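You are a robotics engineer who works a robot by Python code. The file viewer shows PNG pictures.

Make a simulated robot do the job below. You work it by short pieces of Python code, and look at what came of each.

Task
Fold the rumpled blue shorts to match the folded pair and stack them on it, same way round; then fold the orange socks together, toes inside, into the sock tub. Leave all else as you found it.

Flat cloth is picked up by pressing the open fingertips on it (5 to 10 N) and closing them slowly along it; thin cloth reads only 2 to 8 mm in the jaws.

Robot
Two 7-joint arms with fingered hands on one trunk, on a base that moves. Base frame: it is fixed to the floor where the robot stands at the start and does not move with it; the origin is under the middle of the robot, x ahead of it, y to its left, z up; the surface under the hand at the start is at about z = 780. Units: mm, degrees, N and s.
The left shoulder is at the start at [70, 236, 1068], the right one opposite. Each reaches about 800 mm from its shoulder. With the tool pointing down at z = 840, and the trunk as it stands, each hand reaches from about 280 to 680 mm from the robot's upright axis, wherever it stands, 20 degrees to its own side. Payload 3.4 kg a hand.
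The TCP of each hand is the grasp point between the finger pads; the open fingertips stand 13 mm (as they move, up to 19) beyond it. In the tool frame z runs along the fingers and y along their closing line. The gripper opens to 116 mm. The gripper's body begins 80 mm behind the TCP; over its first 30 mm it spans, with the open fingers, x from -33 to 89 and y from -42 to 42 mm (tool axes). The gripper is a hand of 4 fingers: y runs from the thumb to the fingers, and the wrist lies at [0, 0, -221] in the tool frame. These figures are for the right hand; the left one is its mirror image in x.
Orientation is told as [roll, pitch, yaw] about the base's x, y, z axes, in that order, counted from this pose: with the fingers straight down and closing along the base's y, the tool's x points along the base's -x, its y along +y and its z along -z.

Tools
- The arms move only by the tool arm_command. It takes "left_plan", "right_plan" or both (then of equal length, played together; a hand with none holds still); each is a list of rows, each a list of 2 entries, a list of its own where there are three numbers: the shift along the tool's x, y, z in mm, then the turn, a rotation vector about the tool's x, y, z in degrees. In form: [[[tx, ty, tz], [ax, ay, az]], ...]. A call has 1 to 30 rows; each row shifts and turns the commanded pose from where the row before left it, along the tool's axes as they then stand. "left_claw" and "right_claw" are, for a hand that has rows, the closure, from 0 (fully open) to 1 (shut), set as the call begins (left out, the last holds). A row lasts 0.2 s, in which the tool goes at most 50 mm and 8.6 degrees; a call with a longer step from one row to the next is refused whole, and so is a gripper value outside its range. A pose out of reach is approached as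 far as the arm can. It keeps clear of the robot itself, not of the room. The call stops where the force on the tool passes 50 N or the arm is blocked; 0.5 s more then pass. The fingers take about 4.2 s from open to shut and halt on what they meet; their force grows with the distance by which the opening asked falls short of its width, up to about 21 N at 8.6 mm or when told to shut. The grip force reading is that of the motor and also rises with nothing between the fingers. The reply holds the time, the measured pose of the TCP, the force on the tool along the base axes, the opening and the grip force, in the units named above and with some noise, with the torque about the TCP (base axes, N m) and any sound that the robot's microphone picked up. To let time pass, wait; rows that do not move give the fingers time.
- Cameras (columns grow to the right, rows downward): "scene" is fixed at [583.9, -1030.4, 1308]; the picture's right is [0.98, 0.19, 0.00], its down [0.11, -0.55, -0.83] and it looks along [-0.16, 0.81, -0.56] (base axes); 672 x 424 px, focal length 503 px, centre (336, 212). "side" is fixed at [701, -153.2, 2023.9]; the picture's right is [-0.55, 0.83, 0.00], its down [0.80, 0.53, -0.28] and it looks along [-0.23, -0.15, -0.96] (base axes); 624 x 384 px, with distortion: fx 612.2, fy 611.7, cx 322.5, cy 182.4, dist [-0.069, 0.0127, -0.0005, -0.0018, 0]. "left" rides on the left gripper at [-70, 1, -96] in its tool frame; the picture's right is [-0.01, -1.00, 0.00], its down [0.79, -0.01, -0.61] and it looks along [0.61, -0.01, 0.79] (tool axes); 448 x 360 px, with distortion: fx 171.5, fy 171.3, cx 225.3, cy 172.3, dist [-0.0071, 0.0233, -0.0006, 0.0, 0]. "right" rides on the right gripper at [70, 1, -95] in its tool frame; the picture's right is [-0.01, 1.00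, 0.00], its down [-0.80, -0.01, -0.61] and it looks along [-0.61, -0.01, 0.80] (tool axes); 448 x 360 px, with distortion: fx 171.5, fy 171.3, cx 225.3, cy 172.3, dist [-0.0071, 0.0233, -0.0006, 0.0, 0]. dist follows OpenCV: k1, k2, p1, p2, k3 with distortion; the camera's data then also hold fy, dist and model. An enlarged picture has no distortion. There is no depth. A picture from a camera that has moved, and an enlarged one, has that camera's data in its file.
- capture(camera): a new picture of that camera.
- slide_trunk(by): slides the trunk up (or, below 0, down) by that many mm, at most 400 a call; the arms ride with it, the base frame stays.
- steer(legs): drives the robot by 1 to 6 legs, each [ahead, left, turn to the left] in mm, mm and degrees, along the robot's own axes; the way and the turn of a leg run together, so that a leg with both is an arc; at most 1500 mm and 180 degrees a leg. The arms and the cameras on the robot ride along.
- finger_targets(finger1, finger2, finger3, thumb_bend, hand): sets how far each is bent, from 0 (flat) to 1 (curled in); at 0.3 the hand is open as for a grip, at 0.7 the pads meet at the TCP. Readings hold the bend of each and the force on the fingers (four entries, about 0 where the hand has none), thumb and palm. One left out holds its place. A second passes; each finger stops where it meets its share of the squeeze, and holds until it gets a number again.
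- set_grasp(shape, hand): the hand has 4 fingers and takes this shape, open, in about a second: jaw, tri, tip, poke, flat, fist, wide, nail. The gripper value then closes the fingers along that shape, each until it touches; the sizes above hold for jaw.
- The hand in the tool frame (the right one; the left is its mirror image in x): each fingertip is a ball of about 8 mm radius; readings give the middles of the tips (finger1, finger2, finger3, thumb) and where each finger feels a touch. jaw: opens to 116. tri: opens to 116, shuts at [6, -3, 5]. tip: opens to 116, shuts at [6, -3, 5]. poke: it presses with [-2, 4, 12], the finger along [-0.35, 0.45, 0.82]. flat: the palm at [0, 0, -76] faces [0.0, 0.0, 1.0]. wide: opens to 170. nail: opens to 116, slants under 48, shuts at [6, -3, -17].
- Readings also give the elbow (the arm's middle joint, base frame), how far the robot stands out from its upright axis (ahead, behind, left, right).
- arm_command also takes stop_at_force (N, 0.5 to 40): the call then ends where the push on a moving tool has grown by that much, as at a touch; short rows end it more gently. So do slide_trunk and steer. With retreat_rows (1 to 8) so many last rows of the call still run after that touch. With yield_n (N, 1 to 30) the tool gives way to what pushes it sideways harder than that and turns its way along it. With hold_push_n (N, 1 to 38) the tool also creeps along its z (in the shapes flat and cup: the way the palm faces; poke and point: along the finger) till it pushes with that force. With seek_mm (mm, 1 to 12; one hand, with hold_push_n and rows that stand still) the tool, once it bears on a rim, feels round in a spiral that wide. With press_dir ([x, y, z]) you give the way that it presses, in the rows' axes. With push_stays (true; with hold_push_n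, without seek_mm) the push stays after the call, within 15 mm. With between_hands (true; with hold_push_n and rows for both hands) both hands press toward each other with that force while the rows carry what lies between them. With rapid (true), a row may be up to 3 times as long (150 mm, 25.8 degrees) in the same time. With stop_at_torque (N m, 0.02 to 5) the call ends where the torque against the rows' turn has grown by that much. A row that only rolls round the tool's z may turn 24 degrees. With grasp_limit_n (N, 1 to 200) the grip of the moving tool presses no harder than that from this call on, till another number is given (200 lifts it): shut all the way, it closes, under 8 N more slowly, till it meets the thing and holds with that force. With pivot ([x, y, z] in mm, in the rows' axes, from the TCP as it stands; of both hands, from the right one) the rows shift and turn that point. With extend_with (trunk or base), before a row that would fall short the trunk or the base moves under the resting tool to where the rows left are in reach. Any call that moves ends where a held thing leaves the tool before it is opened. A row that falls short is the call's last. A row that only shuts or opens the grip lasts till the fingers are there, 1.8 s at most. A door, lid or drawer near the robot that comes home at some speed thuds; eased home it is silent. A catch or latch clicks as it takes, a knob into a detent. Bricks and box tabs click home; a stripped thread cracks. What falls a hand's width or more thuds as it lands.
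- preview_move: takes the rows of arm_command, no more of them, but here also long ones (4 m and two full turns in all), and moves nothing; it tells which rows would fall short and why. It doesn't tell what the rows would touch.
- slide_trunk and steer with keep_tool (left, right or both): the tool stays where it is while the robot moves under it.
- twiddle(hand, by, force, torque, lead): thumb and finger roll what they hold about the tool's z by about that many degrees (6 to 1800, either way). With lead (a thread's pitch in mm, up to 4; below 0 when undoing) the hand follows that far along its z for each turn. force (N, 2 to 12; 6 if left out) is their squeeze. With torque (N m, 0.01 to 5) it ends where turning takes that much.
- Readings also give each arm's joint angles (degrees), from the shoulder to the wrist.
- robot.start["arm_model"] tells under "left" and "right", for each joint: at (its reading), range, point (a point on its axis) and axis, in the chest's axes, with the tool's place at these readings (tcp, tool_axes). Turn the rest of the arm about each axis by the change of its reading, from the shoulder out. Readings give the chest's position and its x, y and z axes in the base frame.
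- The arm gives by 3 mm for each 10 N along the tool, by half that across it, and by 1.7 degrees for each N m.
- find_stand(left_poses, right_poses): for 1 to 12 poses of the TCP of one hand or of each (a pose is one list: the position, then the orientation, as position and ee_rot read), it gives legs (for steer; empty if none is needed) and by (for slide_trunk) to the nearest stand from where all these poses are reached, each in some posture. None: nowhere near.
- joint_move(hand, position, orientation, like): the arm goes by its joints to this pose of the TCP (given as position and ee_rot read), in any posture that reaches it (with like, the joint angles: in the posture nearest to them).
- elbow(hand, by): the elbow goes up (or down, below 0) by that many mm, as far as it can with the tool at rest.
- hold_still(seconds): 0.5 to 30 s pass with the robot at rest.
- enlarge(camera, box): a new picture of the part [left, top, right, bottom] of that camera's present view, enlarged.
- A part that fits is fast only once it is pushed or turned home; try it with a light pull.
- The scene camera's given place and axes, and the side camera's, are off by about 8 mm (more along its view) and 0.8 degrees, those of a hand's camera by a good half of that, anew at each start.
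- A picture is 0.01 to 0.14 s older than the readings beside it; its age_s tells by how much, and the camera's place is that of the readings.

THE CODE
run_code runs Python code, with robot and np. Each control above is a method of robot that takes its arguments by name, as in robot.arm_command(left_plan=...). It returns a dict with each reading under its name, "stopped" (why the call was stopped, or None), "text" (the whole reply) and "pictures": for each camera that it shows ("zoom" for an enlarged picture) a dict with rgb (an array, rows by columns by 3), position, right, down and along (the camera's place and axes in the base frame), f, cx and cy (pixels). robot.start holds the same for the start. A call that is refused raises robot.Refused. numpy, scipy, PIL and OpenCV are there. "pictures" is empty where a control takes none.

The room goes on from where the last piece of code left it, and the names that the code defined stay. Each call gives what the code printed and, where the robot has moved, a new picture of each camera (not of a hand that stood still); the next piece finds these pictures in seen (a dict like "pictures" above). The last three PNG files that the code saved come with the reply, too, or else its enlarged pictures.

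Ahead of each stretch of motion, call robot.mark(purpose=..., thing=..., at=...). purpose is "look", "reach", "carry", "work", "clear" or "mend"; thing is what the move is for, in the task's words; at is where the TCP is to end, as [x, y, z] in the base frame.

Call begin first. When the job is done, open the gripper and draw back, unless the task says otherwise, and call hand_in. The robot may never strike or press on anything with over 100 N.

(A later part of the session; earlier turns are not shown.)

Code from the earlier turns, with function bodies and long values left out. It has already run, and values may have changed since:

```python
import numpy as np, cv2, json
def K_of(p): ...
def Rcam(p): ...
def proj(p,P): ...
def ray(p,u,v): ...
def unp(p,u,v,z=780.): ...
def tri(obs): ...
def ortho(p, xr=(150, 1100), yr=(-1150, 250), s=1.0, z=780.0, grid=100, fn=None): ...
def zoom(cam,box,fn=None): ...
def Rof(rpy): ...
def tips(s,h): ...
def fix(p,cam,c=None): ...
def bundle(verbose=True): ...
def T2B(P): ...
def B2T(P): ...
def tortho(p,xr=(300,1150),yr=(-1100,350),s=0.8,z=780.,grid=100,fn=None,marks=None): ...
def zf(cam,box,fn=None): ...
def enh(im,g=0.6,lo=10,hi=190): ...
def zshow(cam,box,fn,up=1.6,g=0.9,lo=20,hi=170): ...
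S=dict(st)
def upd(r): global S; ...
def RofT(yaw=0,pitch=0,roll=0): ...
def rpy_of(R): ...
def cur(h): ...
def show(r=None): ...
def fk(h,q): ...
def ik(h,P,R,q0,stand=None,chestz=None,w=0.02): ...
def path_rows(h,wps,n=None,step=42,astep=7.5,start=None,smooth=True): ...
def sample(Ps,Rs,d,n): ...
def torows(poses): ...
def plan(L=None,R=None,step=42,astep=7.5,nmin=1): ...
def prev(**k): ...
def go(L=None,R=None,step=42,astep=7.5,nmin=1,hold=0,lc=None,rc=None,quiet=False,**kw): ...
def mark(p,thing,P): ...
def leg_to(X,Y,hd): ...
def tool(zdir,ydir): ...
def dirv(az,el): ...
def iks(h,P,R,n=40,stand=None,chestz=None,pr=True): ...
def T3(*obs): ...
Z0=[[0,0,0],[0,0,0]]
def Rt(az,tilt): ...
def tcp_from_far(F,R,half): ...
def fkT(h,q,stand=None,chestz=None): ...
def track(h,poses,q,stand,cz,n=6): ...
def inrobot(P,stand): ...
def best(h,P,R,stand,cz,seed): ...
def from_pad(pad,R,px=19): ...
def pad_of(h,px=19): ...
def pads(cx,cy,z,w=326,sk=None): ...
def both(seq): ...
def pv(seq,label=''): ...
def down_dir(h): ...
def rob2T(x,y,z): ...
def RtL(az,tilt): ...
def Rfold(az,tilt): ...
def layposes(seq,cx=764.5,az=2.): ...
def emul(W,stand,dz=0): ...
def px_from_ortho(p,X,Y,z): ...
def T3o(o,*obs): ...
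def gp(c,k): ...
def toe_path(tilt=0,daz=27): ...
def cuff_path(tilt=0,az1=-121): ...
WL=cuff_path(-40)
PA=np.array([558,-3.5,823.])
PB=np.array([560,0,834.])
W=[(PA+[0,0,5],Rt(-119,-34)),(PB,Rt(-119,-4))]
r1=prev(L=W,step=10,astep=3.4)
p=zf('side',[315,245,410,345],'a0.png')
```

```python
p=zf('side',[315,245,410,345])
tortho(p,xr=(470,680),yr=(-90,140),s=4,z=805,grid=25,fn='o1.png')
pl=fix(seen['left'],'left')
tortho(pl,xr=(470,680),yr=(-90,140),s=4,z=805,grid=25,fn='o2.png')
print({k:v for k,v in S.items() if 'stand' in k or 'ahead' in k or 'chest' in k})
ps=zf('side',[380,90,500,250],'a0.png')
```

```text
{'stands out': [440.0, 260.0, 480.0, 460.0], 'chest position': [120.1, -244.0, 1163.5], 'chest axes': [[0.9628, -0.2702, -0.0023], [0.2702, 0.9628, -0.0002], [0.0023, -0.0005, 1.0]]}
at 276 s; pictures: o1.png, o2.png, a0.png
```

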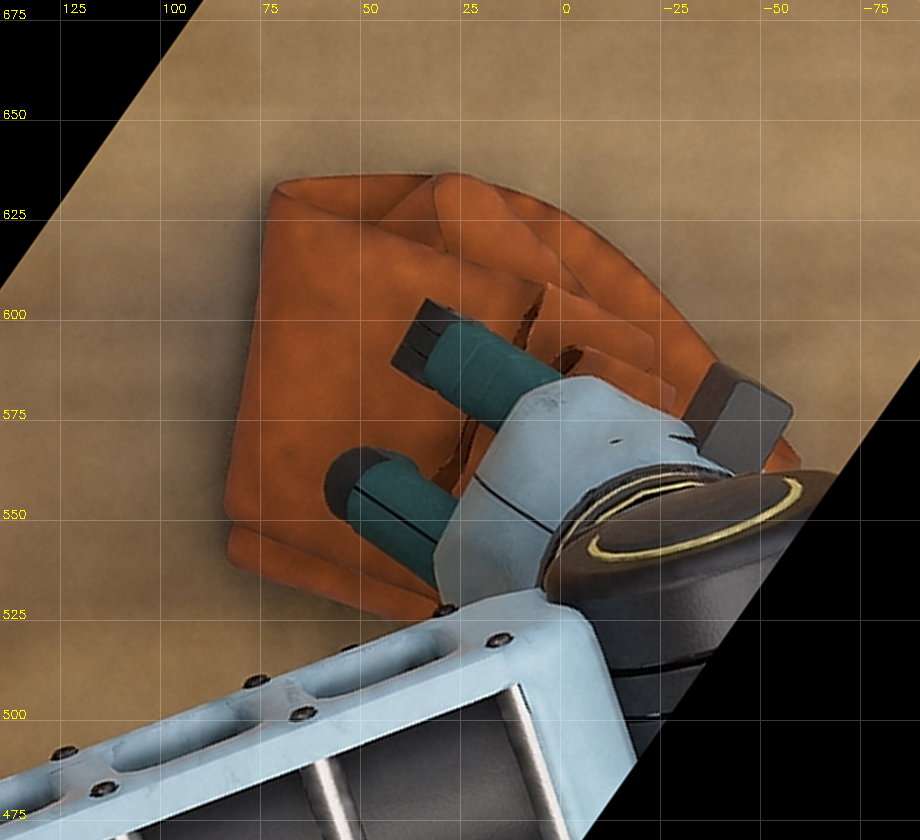

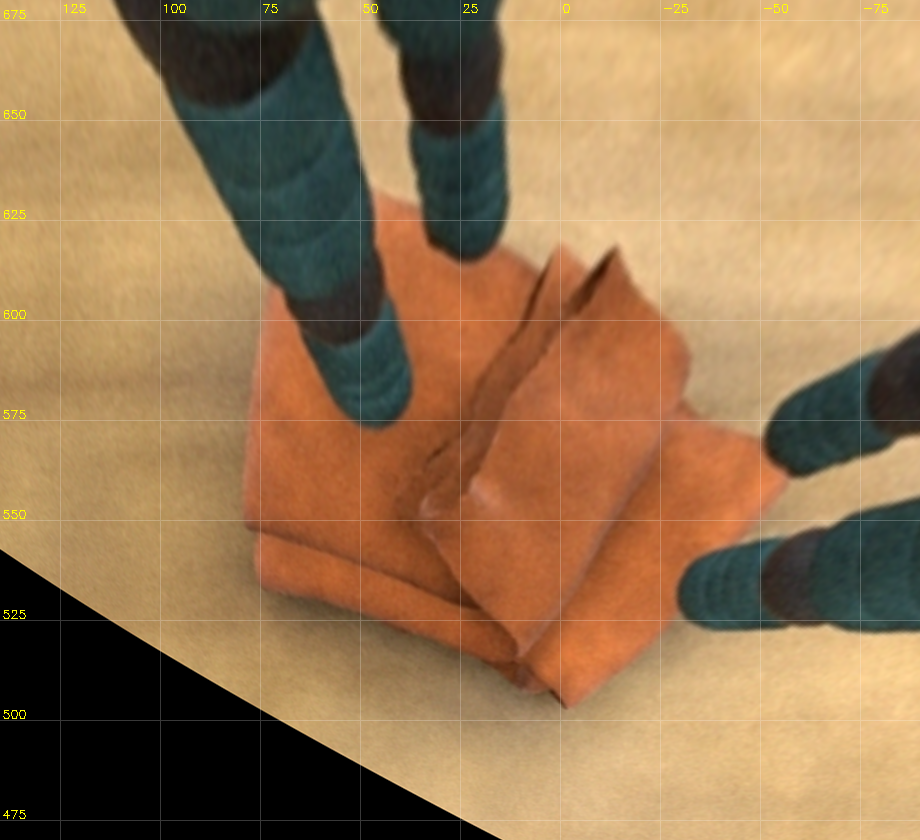

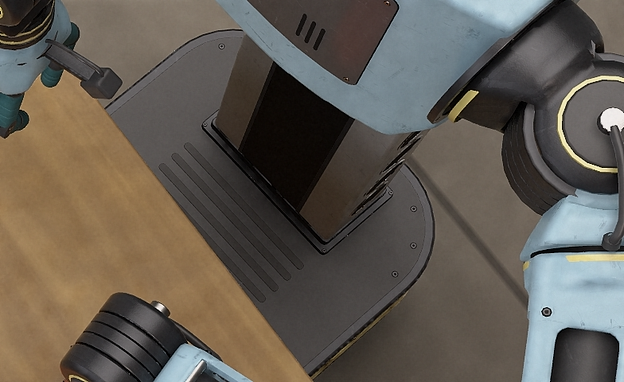

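```python
sc=fix(seen['scene'],'scene')
def vline(p,u,v): 
    o=B2T(np.asarray(p['position'],float));d=B2T(ray(p,u,v));return o[:2],d[:2]
def isect(a,b):
    t=np.linalg.solve(np.c_[a[1],-b[1]],b[0]-a[0]);return a[0]+a[1]*t[0]
print(isect(vline(ps,215,122),vline(sc,112,180)),isect(vline(ps,323,243),vline(sc,186,230)))
for z in(200,250,300,350): print(z,B2T(unp(ps,215,122,z)).round(),B2T(unp(ps,323,243,z)).round())
C=np.array([566,18.])
Wp=[(np.array([561,4,862.]),Rt(-108,0)),(np.array([*C,866]),Rt(-40,0)),(np.array([*C,840]),Rt(-27,0)),(np.array([*C,806]),Rt(-27,0))]
prev(L=Wp,step=30,astep=8)
for st in[(350,-200,0),(330,-200,0),(350,-200,-10),(330,-160,-10),(320,-150,-15),(310,-150,-20)]:
    W=emul([(np.array([800,0,920.]),Rt(-20,0)),(np.array([945,-10,900.]),Rt(0,0)),(np.array([945,-10,803.]),Rt(0,0))],st)
    print(st);prev(L=[(np.array([561,4,900.]),None)]+W,step=45)
```

```text
[ 173.34607519 -274.09249419] [119.08088453 -90.59258081]
200 [ 122. -310.  200.] [109. -94. 200.]
250 [ 138. -299.  250.] [125. -89. 250.]
300 [ 155. -287.  300.] [141. -83. 300.]
350 [ 171. -276.  350.] [158. -78. 350.]
13 rows: left hand would fall short: row 9, 10, 11, 12 (row 9: joint 6, 7 at its end (1 is at the shoulder); short by 2.0 mm and 8.0 degrees; another posture of the arm reaches the last pose; with extend_with the robot looks for a place from which the rows are in reach)
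left fingertips at the last pose, as now bent (base frame): [[547.0, -228.0, 802.0], [575.0, -203.0, 802.0], [522.0, -144.0, 803.0], [494.0, -169.0, 802.0]]
(350, -200, 0)
21 rows: left hand would fall short: row 11, 12, 13, 14, 15, 16, 17, 18, 19 (row 11: joint 6, 7 at its end (1 is at the shoulder); short by 5.0 mm and 7.0 degrees; another posture of the arm reaches the last pose; with extend_with the robot looks for a place from which the rows are in reach)
left fingertips at the last pose, as now bent (base frame): [[774.0, -248.0, 798.0], [785.0, -211.0, 798.0], [708.0, -190.0, 799.0], [697.0, -226.0, 798.0]]
(330, -200, 0)
21 rows: left hand would fall short: row 11, 12, 13, 14, 15, 16, 17, 18, 19 (row 11: joint 6, 7 at its end (1 is at the shoulder); short by 6.0 mm and 8.0 degrees; another posture of the arm reaches the last pose; with extend_with the robot looks for a place from which the rows are in reach)
left fingertips at the last pose, as now bent (base frame): [[794.0, -253.0, 797.0], [804.0, -217.0, 797.0], [727.0, -195.0, 799.0], [717.0, -232.0, 798.0]]
(350, -200, -10)
23 rows: left hand would fall short: row 11, 12, 13, 14, 15, 16, 17, 18, 19, 20, 21 (row 11: joint 6, 7 at its end (1 is at the shoulder); short by 4.0 mm and 5.0 degrees; another posture of the arm reaches the last pose; with extend_with the robot looks for a place from which the rows are in reach)
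left fingertips at the last pose, as now bent (base frame): [[766.0, -134.0, 798.0], [769.0, -96.0, 798.0], [690.0, -88.0, 799.0], [686.0, -126.0, 798.0]]
(330, -160, -10)
23 rows: left hand would fall short: row 11, 12, 13, 14, 15, 16, 17, 18, 19, 20, 21 (row 11: joint 6, 7 at its end (1 is at the shoulder); short by 5.0 mm and 6.0 degrees; another posture of the arm reaches the last pose; with extend_with the robot looks for a place from which the rows are in reach)
left fingertips at the last pose, as now bent (base frame): [[781.0, -175.0, 798.0], [785.0, -137.0, 798.0], [705.0, -130.0, 799.0], [702.0, -167.0, 798.0]]
(320, -150, -15)
23 rows: left hand would fall short: row 11, 12, 13, 14, 15, 16, 17, 18, 19, 20, 21 (row 11: joint 6, 7 at its end (1 is at the shoulder); short by 6.0 mm and 7.0 degrees; another posture of the arm reaches the last pose; with extend_with the robot looks for a place from which the rows are in reach)
left fingertips at the last pose, as now bent (base frame): [[783.0, -128.0, 798.0], [784.0, -90.0, 798.0], [704.0, -89.0, 799.0], [703.0, -127.0, 798.0]]
(310, -150, -20)
24 rows: left hand would fall short: row 11, 12, 13, 14, 15, 16, 17, 18, 19, 20, 21, 22 (row 11: joint 6, 7 at its end (1 is at the shoulder); short by 4.0 mm and 4.0 degrees; another posture of the arm reaches the last pose; with extend_with the robot looks for a place from which the rows are in reach)
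left fingertips at the last pose, as now bent (base frame): [[781.0, -69.0, 798.0], [778.0, -31.0, 798.0], [698.0, -37.0, 799.0], [701.0, -75.0, 798.0]]
at 276 s; pictures: scene, side
```

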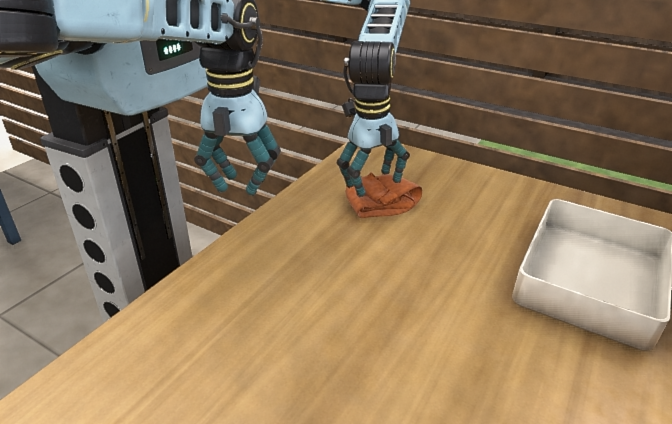

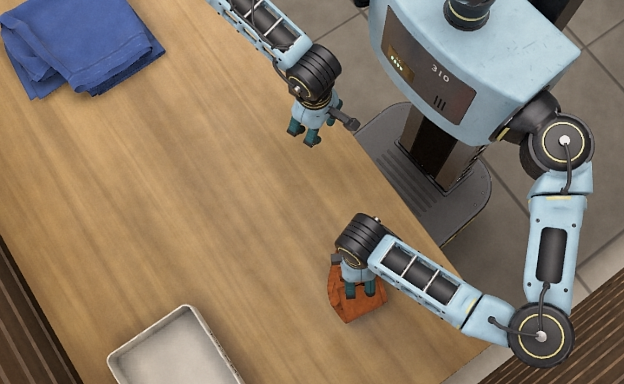

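```python
Wp=[(np.array([561,4,862.]),Rt(-130,0)),(np.array([*C,866]),Rt(-194,0)),(np.array([*C,840]),Rt(-207,0)),(np.array([*C,806]),Rt(-207,0))]
prev(L=Wp,step=30,astep=8)
for st in[(350,-200,0),(330,-200,0),(350,-200,-10),(330,-160,-10),(320,-150,-15)]:
    W=emul([(np.array([800,0,920.]),Rt(-195,0)),(np.array([945,-10,900.]),Rt(-180,0)),(np.array([945,-10,803.]),Rt(-180,0))],st)
    print(st);prev(L=[(np.array([561,4,900.]),Rt(-190,0))]+W,step=45)
```

```text
13 rows: every row is in reach
left fingertips at the last pose, as now bent (base frame): [[521.0, -144.0, 802.0], [493.0, -169.0, 802.0], [547.0, -228.0, 802.0], [575.0, -203.0, 801.0]]
(350, -200, 0)
17 rows: every row is in reach
left fingertips at the last pose, as now bent (base frame): [[708.0, -190.0, 798.0], [697.0, -226.0, 798.0], [775.0, -248.0, 799.0], [785.0, -211.0, 798.0]]
(330, -200, 0)
18 rows: every row is in reach
left fingertips at the last pose, as now bent (base frame): [[727.0, -195.0, 798.0], [717.0, -232.0, 798.0], [794.0, -253.0, 798.0], [804.0, -217.0, 797.0]]
(350, -200, -10)
18 rows: every row is in reach
left fingertips at the last pose, as now bent (base frame): [[690.0, -88.0, 798.0], [686.0, -126.0, 798.0], [766.0, -134.0, 799.0], [769.0, -96.0, 798.0]]
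(330, -160, -10)
18 rows: every row is in reach
left fingertips at the last pose, as now bent (base frame): [[706.0, -130.0, 798.0], [702.0, -168.0, 798.0], [782.0, -175.0, 798.0], [785.0, -138.0, 797.0]]
(320, -150, -15)
18 rows: every row is in reach
left fingertips at the last pose, as now bent (base frame): [[703.0, -89.0, 798.0], [703.0, -127.0, 798.0], [783.0, -128.0, 798.0], [783.0, -90.0, 797.0]]
at 276 s; pictures: scene, side
```

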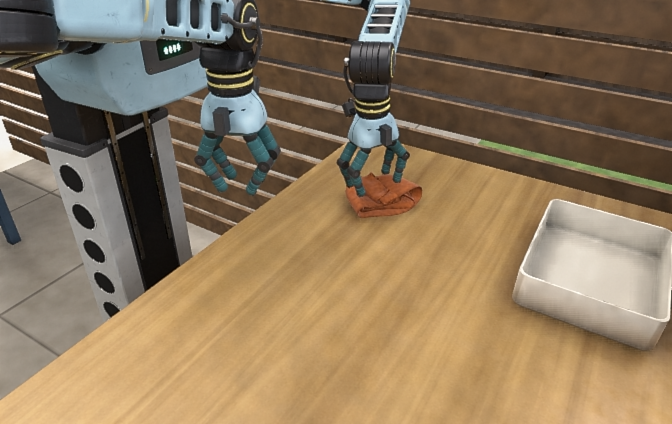

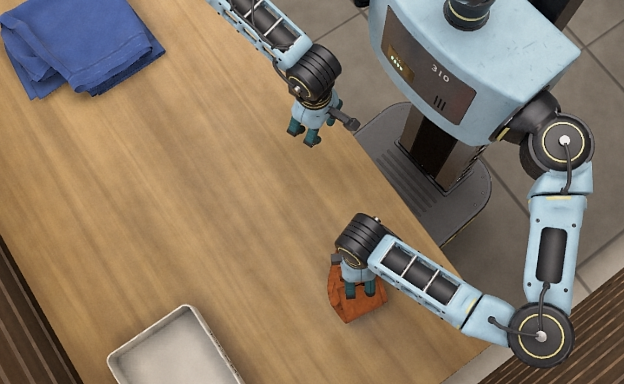

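```python
q=zf('scene',[360,165,420,203],'a1.png')
p=zf('side',[325,270,385,307],'a0.png')
c=zf('left',[150,60,330,205],'a2.png')
print([B2T(t).round(1) for t in tips(S,'left')])
```

```text
[array([524.4, -24.5, 825.9]), array([557.8, -43. , 825.3]), array([596.4,  26.5, 832.6]), array([563.4,  45. , 831.8])]
at 276 s; pictures: a1.png, a0.png, a2.png
```

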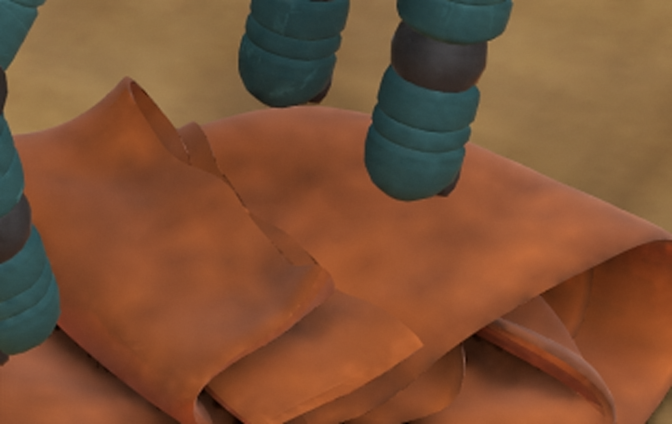

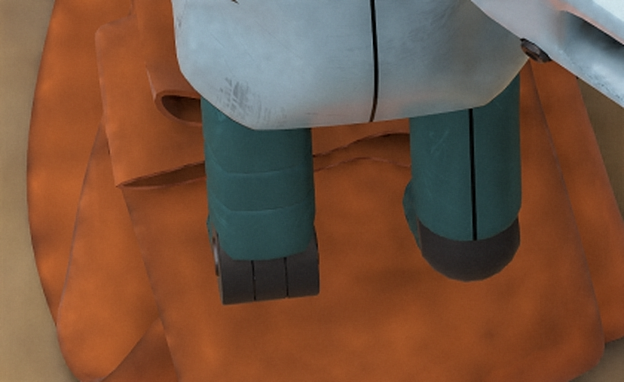

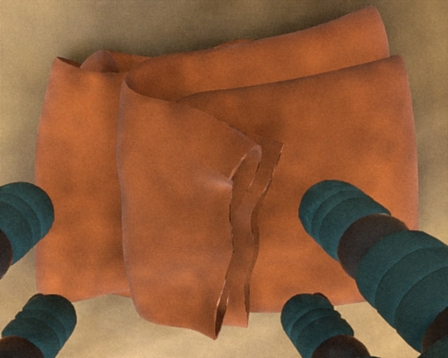

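```python
T3((q,423,345,1),(p,119,187,1),(c,247,326,1))
T3((q,333,285,1),(p,155,97,1),(c,216,338,1))
T3((q,129,78,1),(c,260,147,1))
T3((q,195,123,1),(c,283,143,1))
# rear tip check
for t in tips(S,'left')[2:]:
    print(proj(q,t),proj(c,t))
# flap near edge
T3((q,480,333,1),(p,160,315,1))
```

```text
[610.2   3.1 811.4] [[7.5, -8.8], [-7.6, -3.8], [-1.4, -5.1]]
[596.5  -5.7 823.7] [[4.8, -11.9], [-10.9, -0.5], [-2.5, -6.7]]
[540.2  32.7 826.7] [[14.7, -5.3], [-9.7, -5.0]]
[548.5  39.9 816.2] [[7.0, -2.6], [-4.3, -2.1]]
[424.88196865 143.18594841] [307.68990973 310.26248584]
[296.79219329  51.98101991] [331.89175392 200.40803539]
[613.   27.1 799.4] [[20.3, 4.4], [10.4, -14.2]]
at 276 s; pictures: none, as the robot has not moved
```

```python
C=np.array([565.5,17.5])
Wp=[(np.array([561,4,858.]),Rt(-127,0)),(np.array([*C,860]),Rt(-196,0)),(np.array([*C,842]),Rt(-207,0)),(np.array([*C,815]),Rt(-207,0))]
r1=prev(L=Wp,step=20,astep=8)
if 'short' not in r1['text']:
    mark('reach','folded orange socks',[*C,805])
    r=go(L=Wp,step=20,astep=8,lc=0.485,quiet=True)
    r=upd(robot.arm_command(left_plan=[Z0]*5,hold_push_n=8));show(r)
    q=zf('scene',[345,160,435,217],'a1.png')
    c=zf('left',[120,50,340,227],'a2.png')
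```

```text
13 rows: every row is in reach
left fingertips at the last pose, as now bent (base frame): [[521.0, -144.0, 810.0], [493.0, -169.0, 810.0], [547.0, -229.0, 811.0], [575.0, -203.0, 810.0]]
t 280.1 robot T [ 195. -182.] 5.2 chest z 1164.1
left T [565.2  18.  804. ] rpyT [ 0.2  0.1 63.2] F [-0.3 -0.6  3.6] w 59.6 gf 0.0 ff [0.1, 0.1, 0.0, 0.0, 0.1, 0.0] q [79.6, 50.6, -104.7, 117.3, -106.7, 73.3, 38.0] el [ 416.  267. 1122.]
right T [ 471.4 -261.3  933.9] rpyT [  0.2   0.1 -69.8] F [-0.1  0.1  0. ] w 27.2 gf 0.1 ff [0.0, 0.0, 0.0, 0.1, 0.0, 0.1] q [112.1, 40.9, -110.4, 143.9, 95.3, -73.4, 84.5] el [ 514. -552. 1239.]
at 280 s; pictures: scene, left, side, a1.png, a2.png
```

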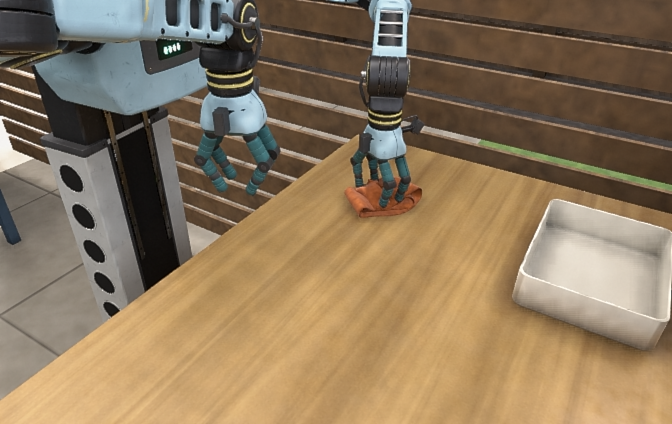

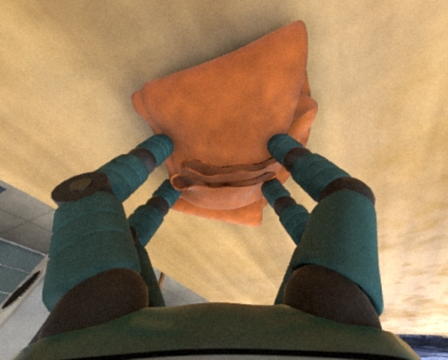

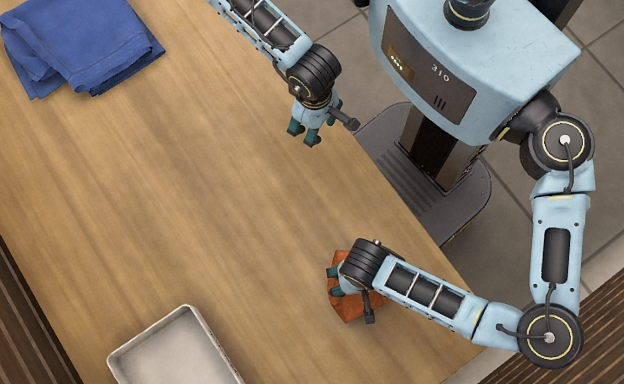

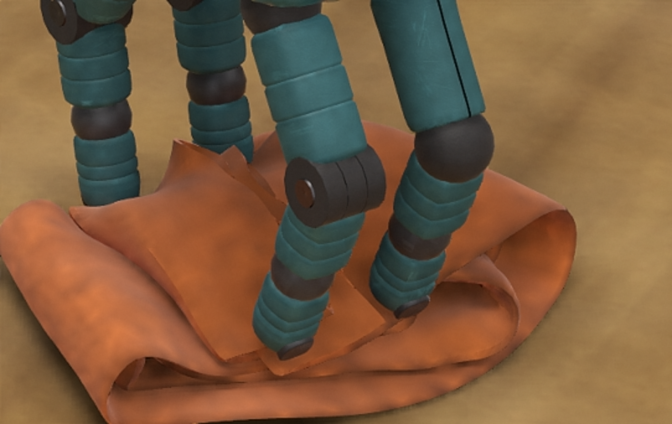

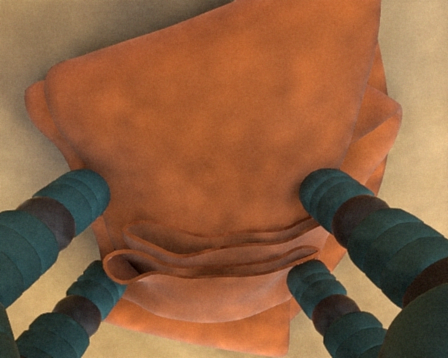

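```python
mark('reach','folded orange socks',[*C,801])
r=upd(robot.arm_command(left_plan=[Z0]*3,hold_push_n=8));show(r)
r=upd(robot.arm_command(left_plan=[Z0]*6,hold_push_n=8,left_claw=1.0));show(r)
q=zf('scene',[345,160,435,217],'a1.png')
c=zf('left',[120,50,340,227],'a2.png')
```

```text
t 281.1 robot T [ 195. -182.] 5.2 chest z 1164.1
left T [565.4  17.6 802.7] rpyT [ 0.1  0.1 63.3] F [ 0.5 -0.   5.4] w 59.9 gf 0.1 ff [0.1, 0.0, 0.2, 0.1, 0.0, 0.1] q [79.4, 50.5, -104.7, 117.2, -107.0, 73.1, 38.0] el [ 416.  266. 1121.]
right T [ 471.4 -261.3  933.8] rpyT [  0.2   0.1 -69.8] F [0.1 0.3 0.1] w 27.2 gf 0.0 ff [0.0, 0.1, 0.0, 0.0, 0.0, 0.0] q [112.1, 40.9, -110.4, 143.8, 95.3, -73.4, 84.4] el [ 514. -552. 1239.]
t 285.4 robot T [ 195. -182.] 5.2 chest z 1164.1
left T [565.2  17.7 799.8] rpyT [ 0.1  0.  63.1] F [ 1.  -0.9  7.3] w 24.5 gf 20.8 ff [0.1, 0.0, 0.0, 0.0, 0.0, 0.1] q [79.0, 50.4, -104.8, 117.0, -107.5, 72.8, 38.0] el [ 416.  266. 1120.]
right T [ 471.2 -261.6  933.9] rpyT [  0.2   0.2 -69.8] F [ 0.1 -0.1  0.2] w 27.2 gf 0.0 ff [0.1, 0.0, 0.0, 0.0, 0.0, 0.0] q [112.1, 40.9, -110.4, 143.8, 95.3, -73.4, 84.4] el [ 514. -552. 1239.]
at 285 s; pictures: scene, left, side, a1.png, a2.png
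```

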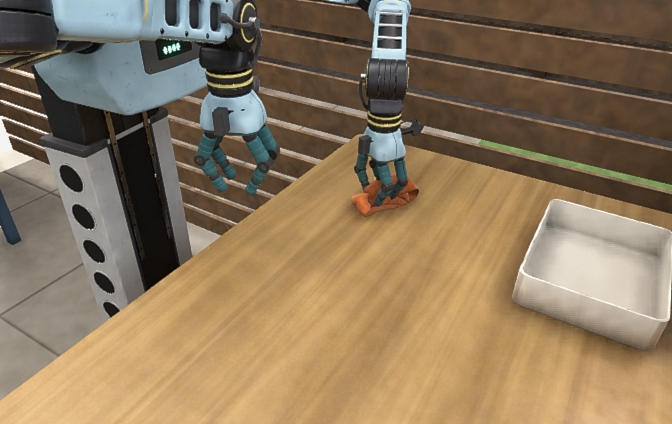

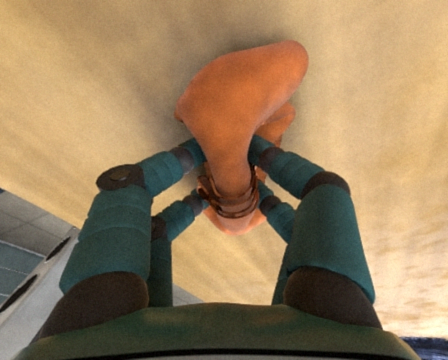

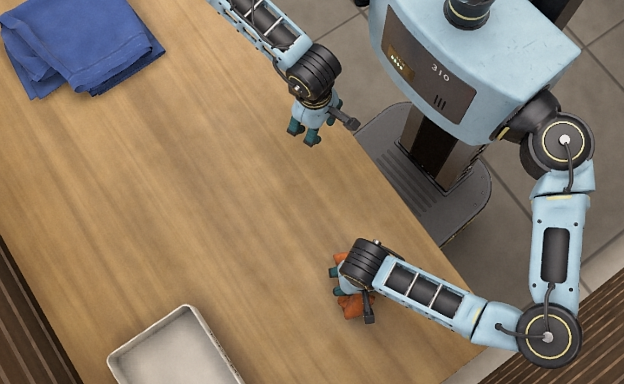

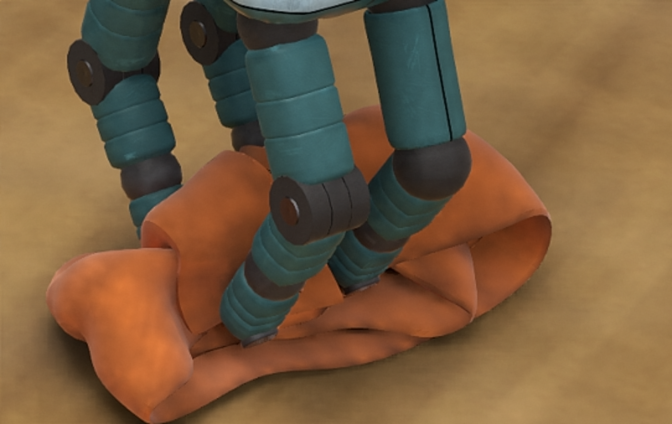

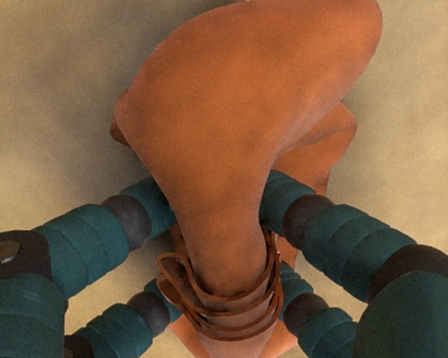

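```python
W=[(np.array([566,17.5,835.]),Rt(-207,0)),(np.array([590,15,885.]),Rt(-200,0)),(np.array([650,10,905.]),Rt(-185,0))]
r1=prev(L=W,step=22)
if 'short' not in r1['text']:
    mark('carry','folded orange socks',W[-1][0])
    r=go(L=W,step=22)
    q=zf('scene',[370,110,490,215],'a1.png')
    t1=zf('scene',[500,185,672,360],'a2.png')
    t2=zf('side',[95,295,255,384],'a3.png')
```

```text
8 rows: every row is in reach
left fingertips at the last pose, as now bent (base frame): [[609.0, -202.0, 899.0], [595.0, -237.0, 900.0], [625.0, -252.0, 898.0], [636.0, -215.0, 899.0]]
t 287.5 robot T [ 195. -182.] 5.2 chest z 1164.0
left T [650.4  10.4 902.6] rpyT [ 0.2  0.  84.9] F [-0.4 -0.5 -0.4] w 24.1 gf 21.0 ff [0.0, 0.1, 0.0, 0.0, 0.1, 0.1] q [87.6, 42.5, -93.8, 102.2, -92.9, 85.1, 49.5] el [ 449.  240. 1153.]
right T [ 471.7 -261.3  933.9] rpyT [  0.2   0.1 -69.8] F [0.3 0.1 0.4] w 27.2 gf 0.1 ff [0.0, 0.1, 0.1, 0.2, 0.1, 0.0] q [112.1, 40.8, -110.3, 143.9, 95.3, -73.4, 84.6] el [ 514. -552. 1240.]
at 289 s; pictures: scene, left, side, a1.png, a2.png, a3.png
```

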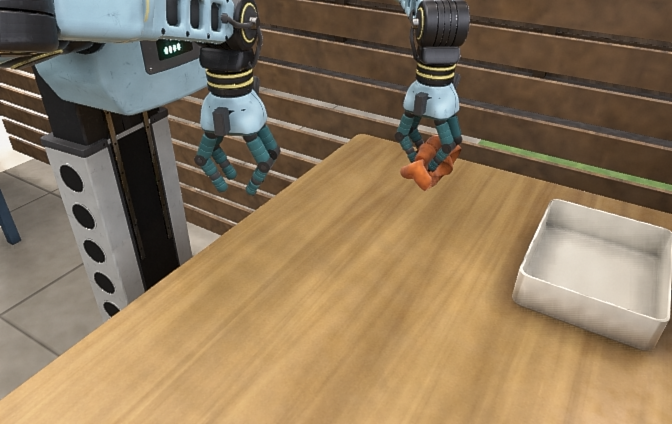

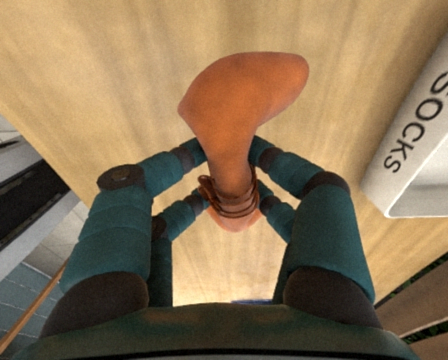

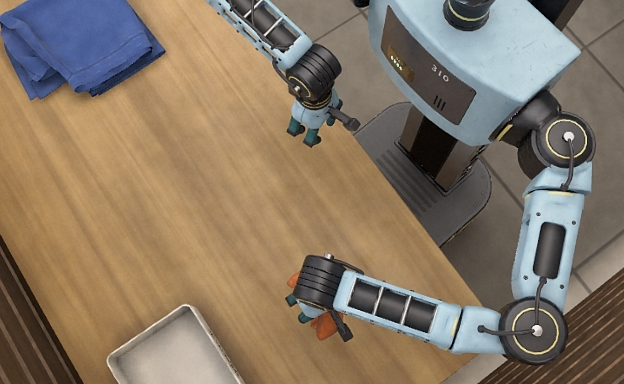

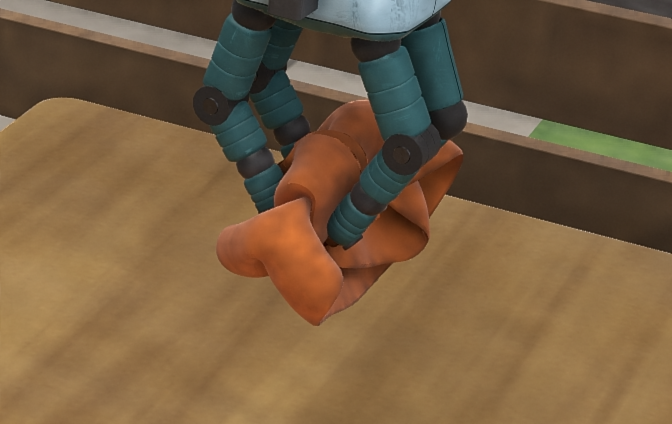

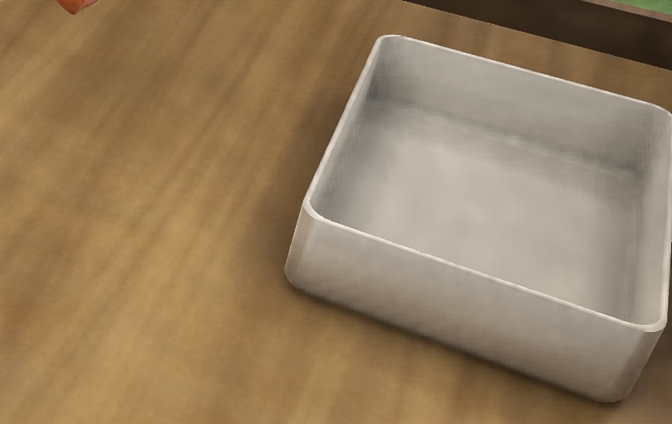

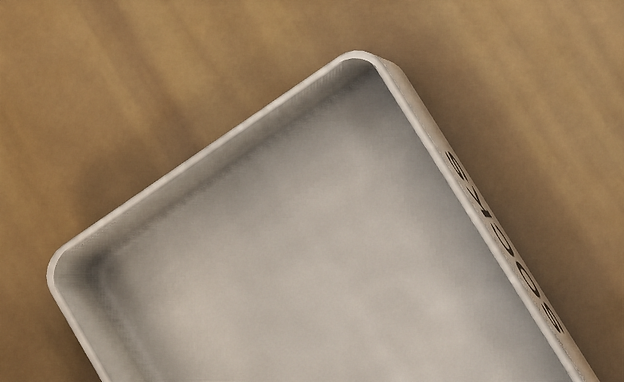

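```python
TC=np.array([950,-16.])
mark('carry','folded orange socks',[*TC,900])
lg=leg_to(342,-185,0);print(lg)
r=upd(robot.steer(legs=[lg]));show(r)
W=[(np.array([900,-22,905.]),Rt(-183,0)),(np.array([*TC,885]),Rt(-180,0)),(np.array([*TC,845]),Rt(-180,0))]
r1=prev(L=W+[(np.array([*TC,800]),Rt(-180,0))],step=25)
if 'short' not in r1['text'] and not r['stopped']:
    mark('carry','folded orange socks',[*TC,805])
    r=go(L=W,step=25)
    t1=zf('scene',[500,185,672,360],'a2.png')
```

```text
[146.31058157611216, -9.179556499138549, -5.199999999999999]
t 292.6 robot T [ 342. -192.] 0.3 chest z 1164.0
left T [811.8 -33.2 902.5] rpyT [ 0.  0. 80.] F [ 0.  -0.3 -0.4] w 24.1 gf 20.6 ff [0.1, 0.0, 0.0, 0.1, 0.0, 0.0] q [87.6, 42.5, -93.9, 102.2, -93.0, 85.0, 49.7] el [ 633.  213. 1153.]
right T [ 609.4 -287.8  934. ] rpyT [  0.2   0.1 -75. ] F [ 0.1 -0.2  0.2] w 27.2 gf 0.1 ff [0.0, 0.0, 0.1, 0.0, 0.1, 0.0] q [112.1, 40.9, -110.3, 144.0, 95.3, -73.4, 84.6] el [ 626. -581. 1239.]
10 rows: every row is in reach
left fingertips at the last pose, as now bent (base frame): [[878.0, -334.0, 797.0], [867.0, -371.0, 797.0], [898.0, -383.0, 796.0], [905.0, -346.0, 797.0]]
t 294.7 robot T [ 342. -192.] 0.3 chest z 1164.0
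left T [950.4 -16.2 844.2] rpyT [ 0.4 -0.1 90. ] F [-0.2 -0.4  0. ] w 23.9 gf 21.4 ff [0.0, 0.1, 0.1, 0.1, 0.0, 0.0] q [81.2, 18.8, -93.2, 49.0, -92.4, 80.3, 30.5] el [ 677.  110. 1121.]
right T [ 610.  -288.1  933.8] rpyT [  0.2   0.1 -75. ] F [ 0.1 -0.1  0.3] w 27.2 gf 0.1 ff [0.0, 0.0, 0.0, 0.0, 0.1, 0.0] q [112.2, 40.8, -110.3, 144.0, 95.3, -73.4, 84.7] el [ 626. -581. 1240.]
at 295 s; pictures: scene, right, left, side, a2.png
```

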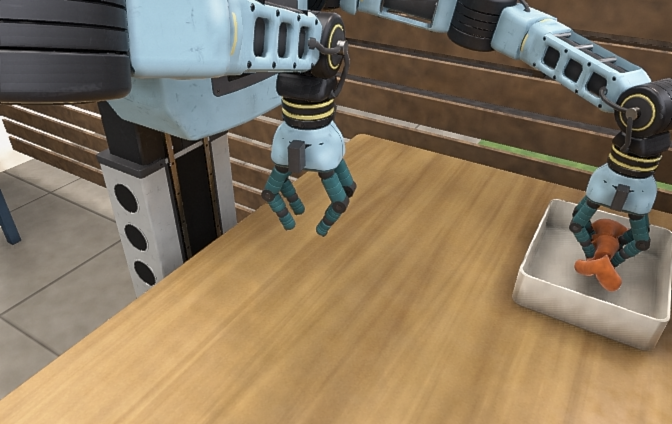

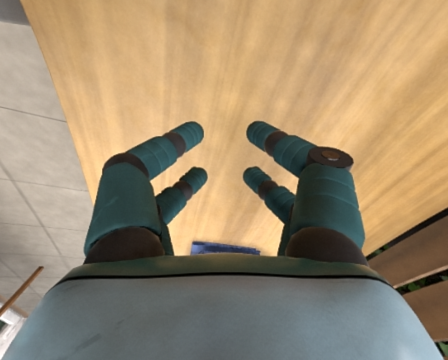

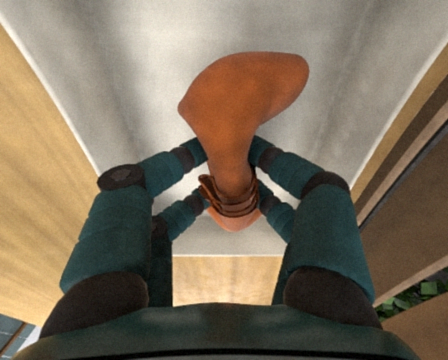

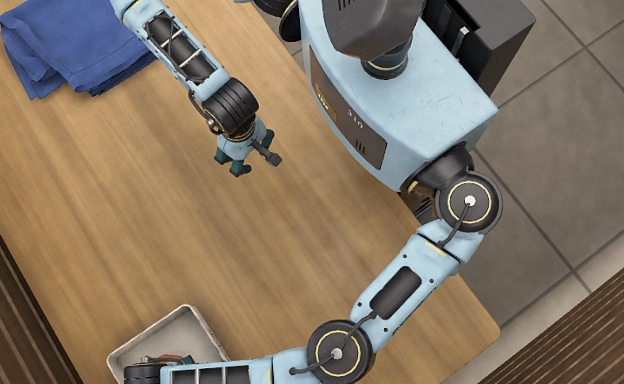

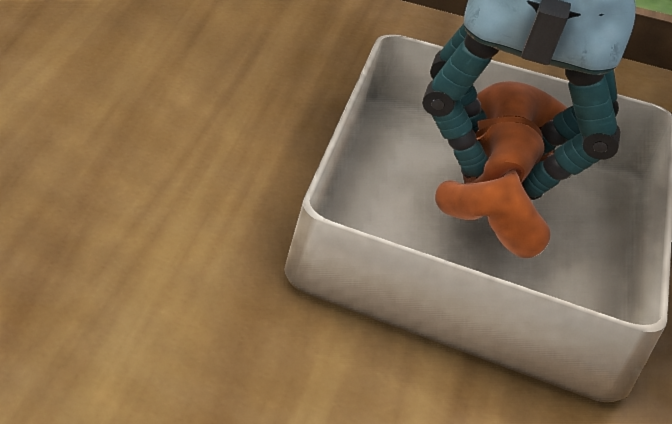

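```python
r=go(L=[(np.array([*TC,811.]),None)],step=12,quiet=True)
r=upd(robot.arm_command(left_plan=[Z0]*5,hold_push_n=5));show(r)
mark('clear','folded orange socks',[*TC,806])
r=upd(robot.arm_command(left_plan=[Z0]*8,hold_push_n=4,left_claw=0.47));show(r)
t1=zf('scene',[550,205,660,305],'a2.png')
c=zf('left',[120,30,340,227],'a3.png')
```

```text
t 297.1 robot T [ 342. -192.] 0.3 chest z 1164.0
left T [950.4 -15.8 808.7] rpyT [ 0.3 -0.1 90. ] F [-0.3 -0.6  1.7] w 23.9 gf 21.1 ff [0.0, 0.1, 0.0, 0.0, 0.1, 0.0] q [77.7, 16.4, -93.8, 44.2, -93.1, 76.6, 28.5] el [ 676.   99. 1104.]
right T [ 609.8 -288.3  933.8] rpyT [  0.2   0.2 -75. ] F [0.  0.  0.2] w 27.2 gf 0.0 ff [0.1, 0.1, 0.0, 0.1, 0.0, 0.0] q [112.1, 40.8, -110.3, 144.0, 95.3, -73.4, 84.6] el [ 626. -581. 1240.]
t 299.9 robot T [ 342. -192.] 0.3 chest z 1164.0
left T [950.5 -16.  803.6] rpyT [ 0.1  0.3 90. ] F [ 0.1 -0.4  2. ] w 39.1 gf 0.8 ff [0.0, 0.0, 0.0, 0.0, 0.0, 0.0] q [77.1, 16.4, -93.8, 44.0, -93.2, 75.8, 28.2] el [ 675.  100. 1102.]
right T [ 609.8 -288.3  933.8] rpyT [  0.2   0.2 -75. ] F [0.1 0.3 0.4] w 27.2 gf 0.1 ff [0.0, 0.1, 0.0, 0.0, 0.1, 0.0] q [112.1, 40.8, -110.3, 144.0, 95.3, -73.4, 84.6] el [ 626. -581. 1240.]
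at 300 s; pictures: scene, left, side, a2.png, a3.png
```

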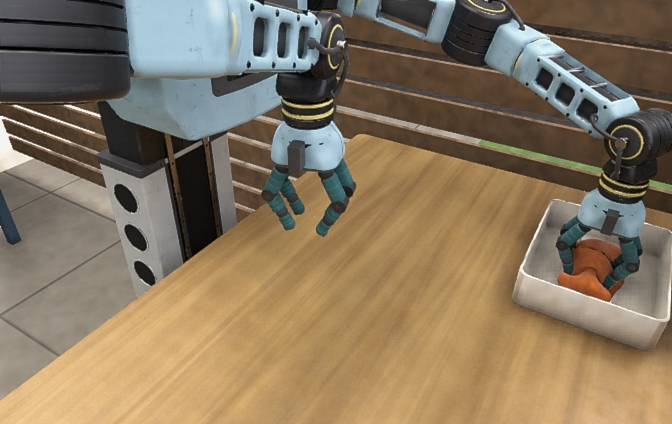

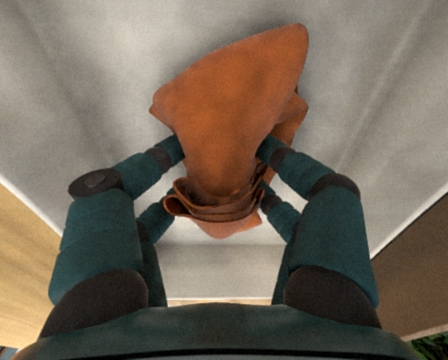

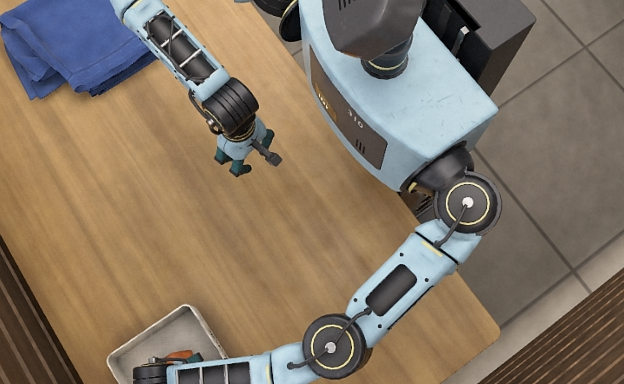

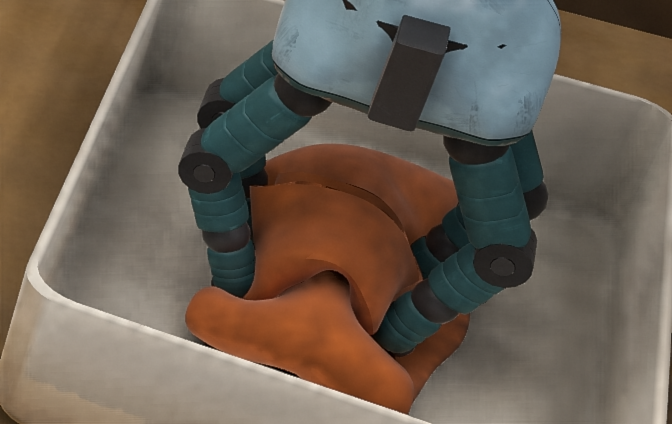

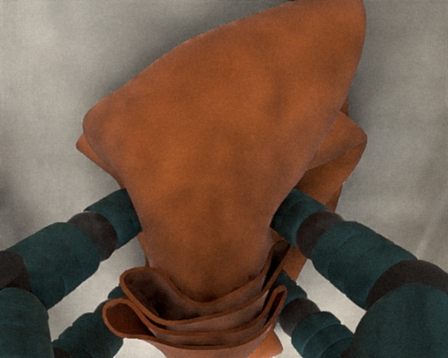

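```python
r=upd(robot.arm_command(left_plan=[Z0]*6,hold_push_n=3,left_claw=0.44));show(r)
print([B2T(t).round(1) for t in tips(S,'left')])
t1=zf('scene',[550,205,660,305],'a2.png')
c=zf('left',[120,10,340,227],'a3.png')
```

```text
t 302.5 robot T [ 342. -192.] 0.3 chest z 1164.0
left T [950.7 -16.  801.5] rpyT [ 0.1  0.3 90. ] F [-0.  -0.2  1.1] w 64.8 gf 0.1 ff [0.0, 0.0, 0.0, 0.0, 0.0, 0.1] q [76.9, 16.2, -93.8, 43.7, -93.2, 75.6, 28.1] el [ 676.   99. 1101.]
right T [ 609.9 -288.2  933.8] rpyT [  0.2   0.2 -75. ] F [0.2 0.4 0.5] w 27.2 gf 0.0 ff [0.1, 0.1, 0.0, 0.0, 0.1, 0.1] q [112.1, 40.8, -110.3, 144.0, 95.3, -73.4, 84.6] el [ 626. -581. 1240.]
[array([909.7,   2.5, 797.4]), array([910.5, -35. , 796. ]), array([990. , -34.8, 795.8]), array([991.7,   3.2, 796.4])]
at 303 s; pictures: scene, left, side, a2.png, a3.png
```

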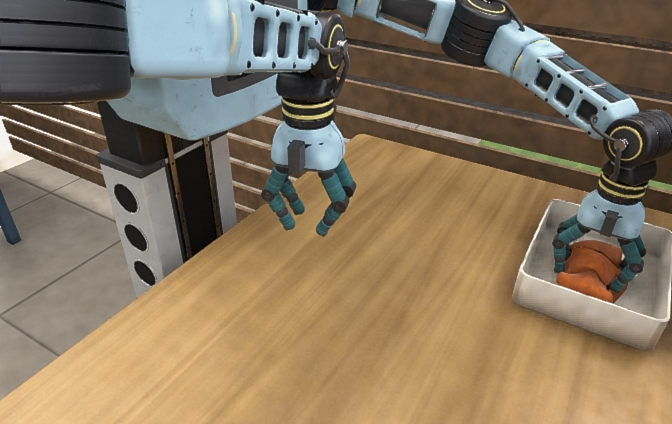

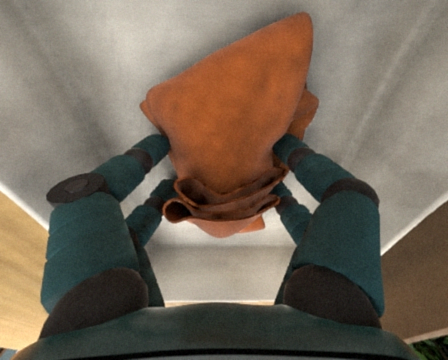

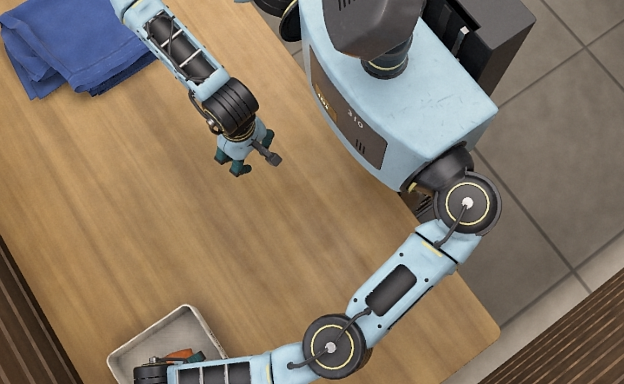

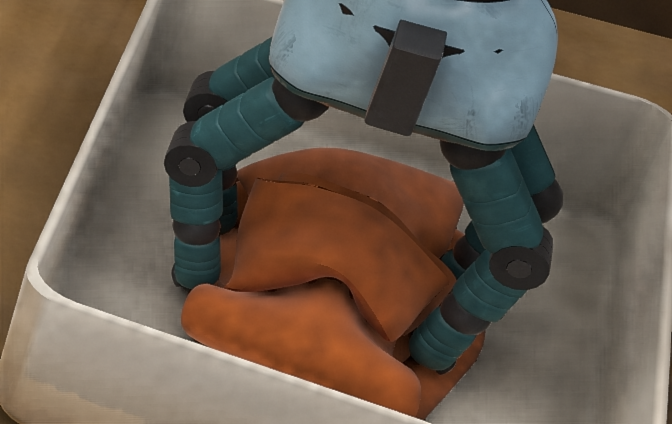

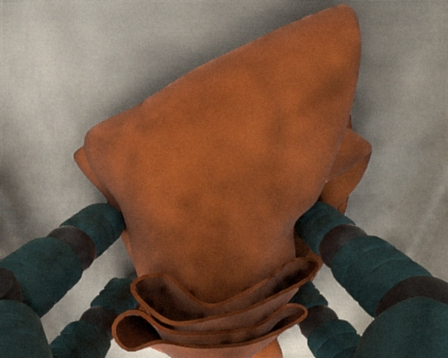

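```python
mark('clear','folded orange socks',[930,-16,930])
r=go(L=[(np.array([*TC,806.]),None)],nmin=4,lc=0.28,quiet=True);print(S['left_gripper_width'])
W=[(np.array([*TC,860.]),None),(np.array([925,-16,925.]),None)]
r=go(L=W,step=18)
t1=zf('scene',[550,205,660,305],'a2.png')
c=zf('left',[140,130,320,275],'a3.png')
```

```text
83.2
t 306.4 robot T [ 342. -192.] 0.3 chest z 1164.0
left T [924.4 -17.  925.1] rpyT [ 0.1 -0.1 90. ] F [ 0.  -0.1  0. ] w 83.2 gf 0.0 ff [0.1, 0.0, 0.0, 0.0, 0.1, 0.0] q [88.6, 27.7, -90.7, 66.9, -90.7, 88.3, 39.0] el [ 667.  151. 1158.]
right T [ 610.1 -288.1  933.8] rpyT [  0.2   0.2 -75. ] F [0.2 0.4 0.4] w 27.2 gf 0.1 ff [0.0, 0.0, 0.0, 0.1, 0.1, 0.0] q [112.1, 40.9, -110.3, 144.0, 95.3, -73.4, 84.6] el [ 626. -581. 1239.]
at 306 s; pictures: scene, left, side, a2.png, a3.png
```

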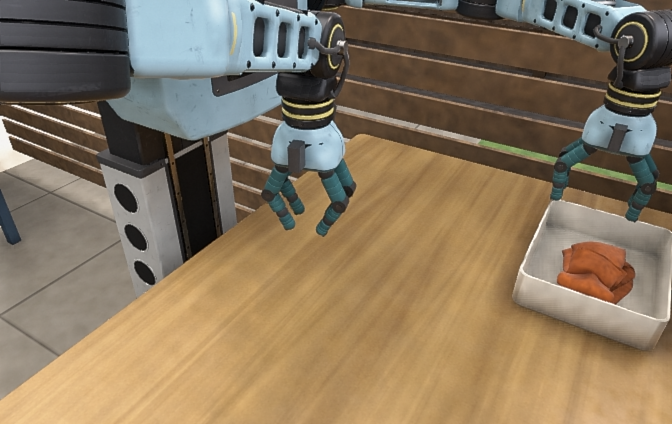

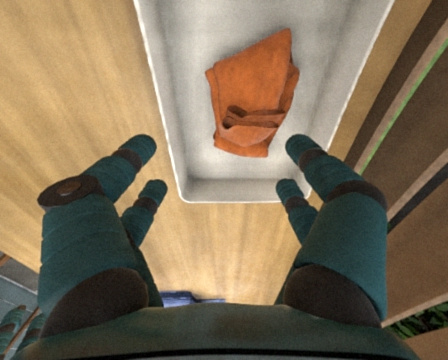

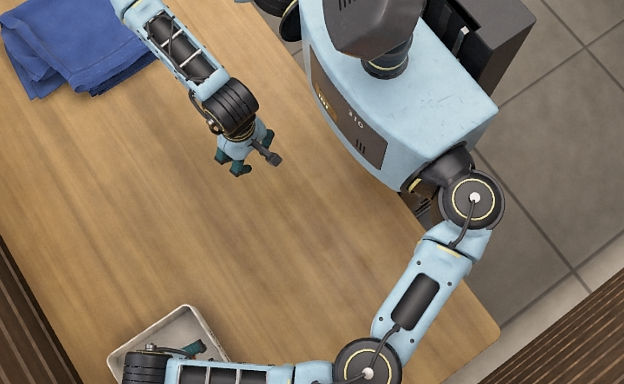

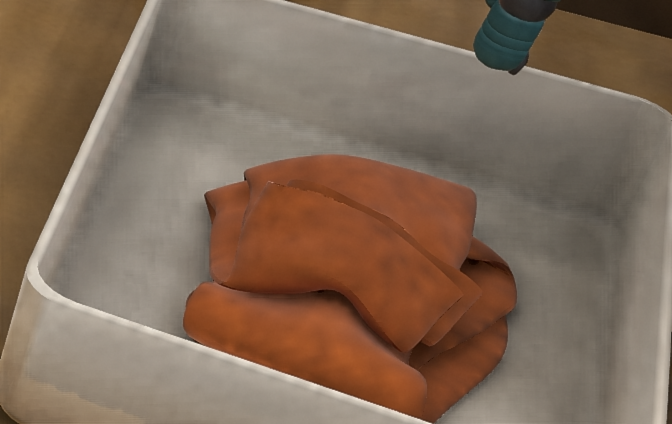

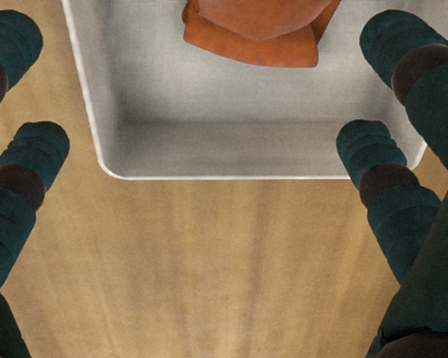

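```python
c=zf('left',[165,15,345,165],'a3.png')
t1=zf('scene',[548,235,644,310],'a2.png')
tortho(c,xr=(860,1045),yr=(-120,90),s=4,z=805,grid=25,fn='o2.png')
```

```text
at 306 s; pictures: a3.png, a2.png, o2.png
```

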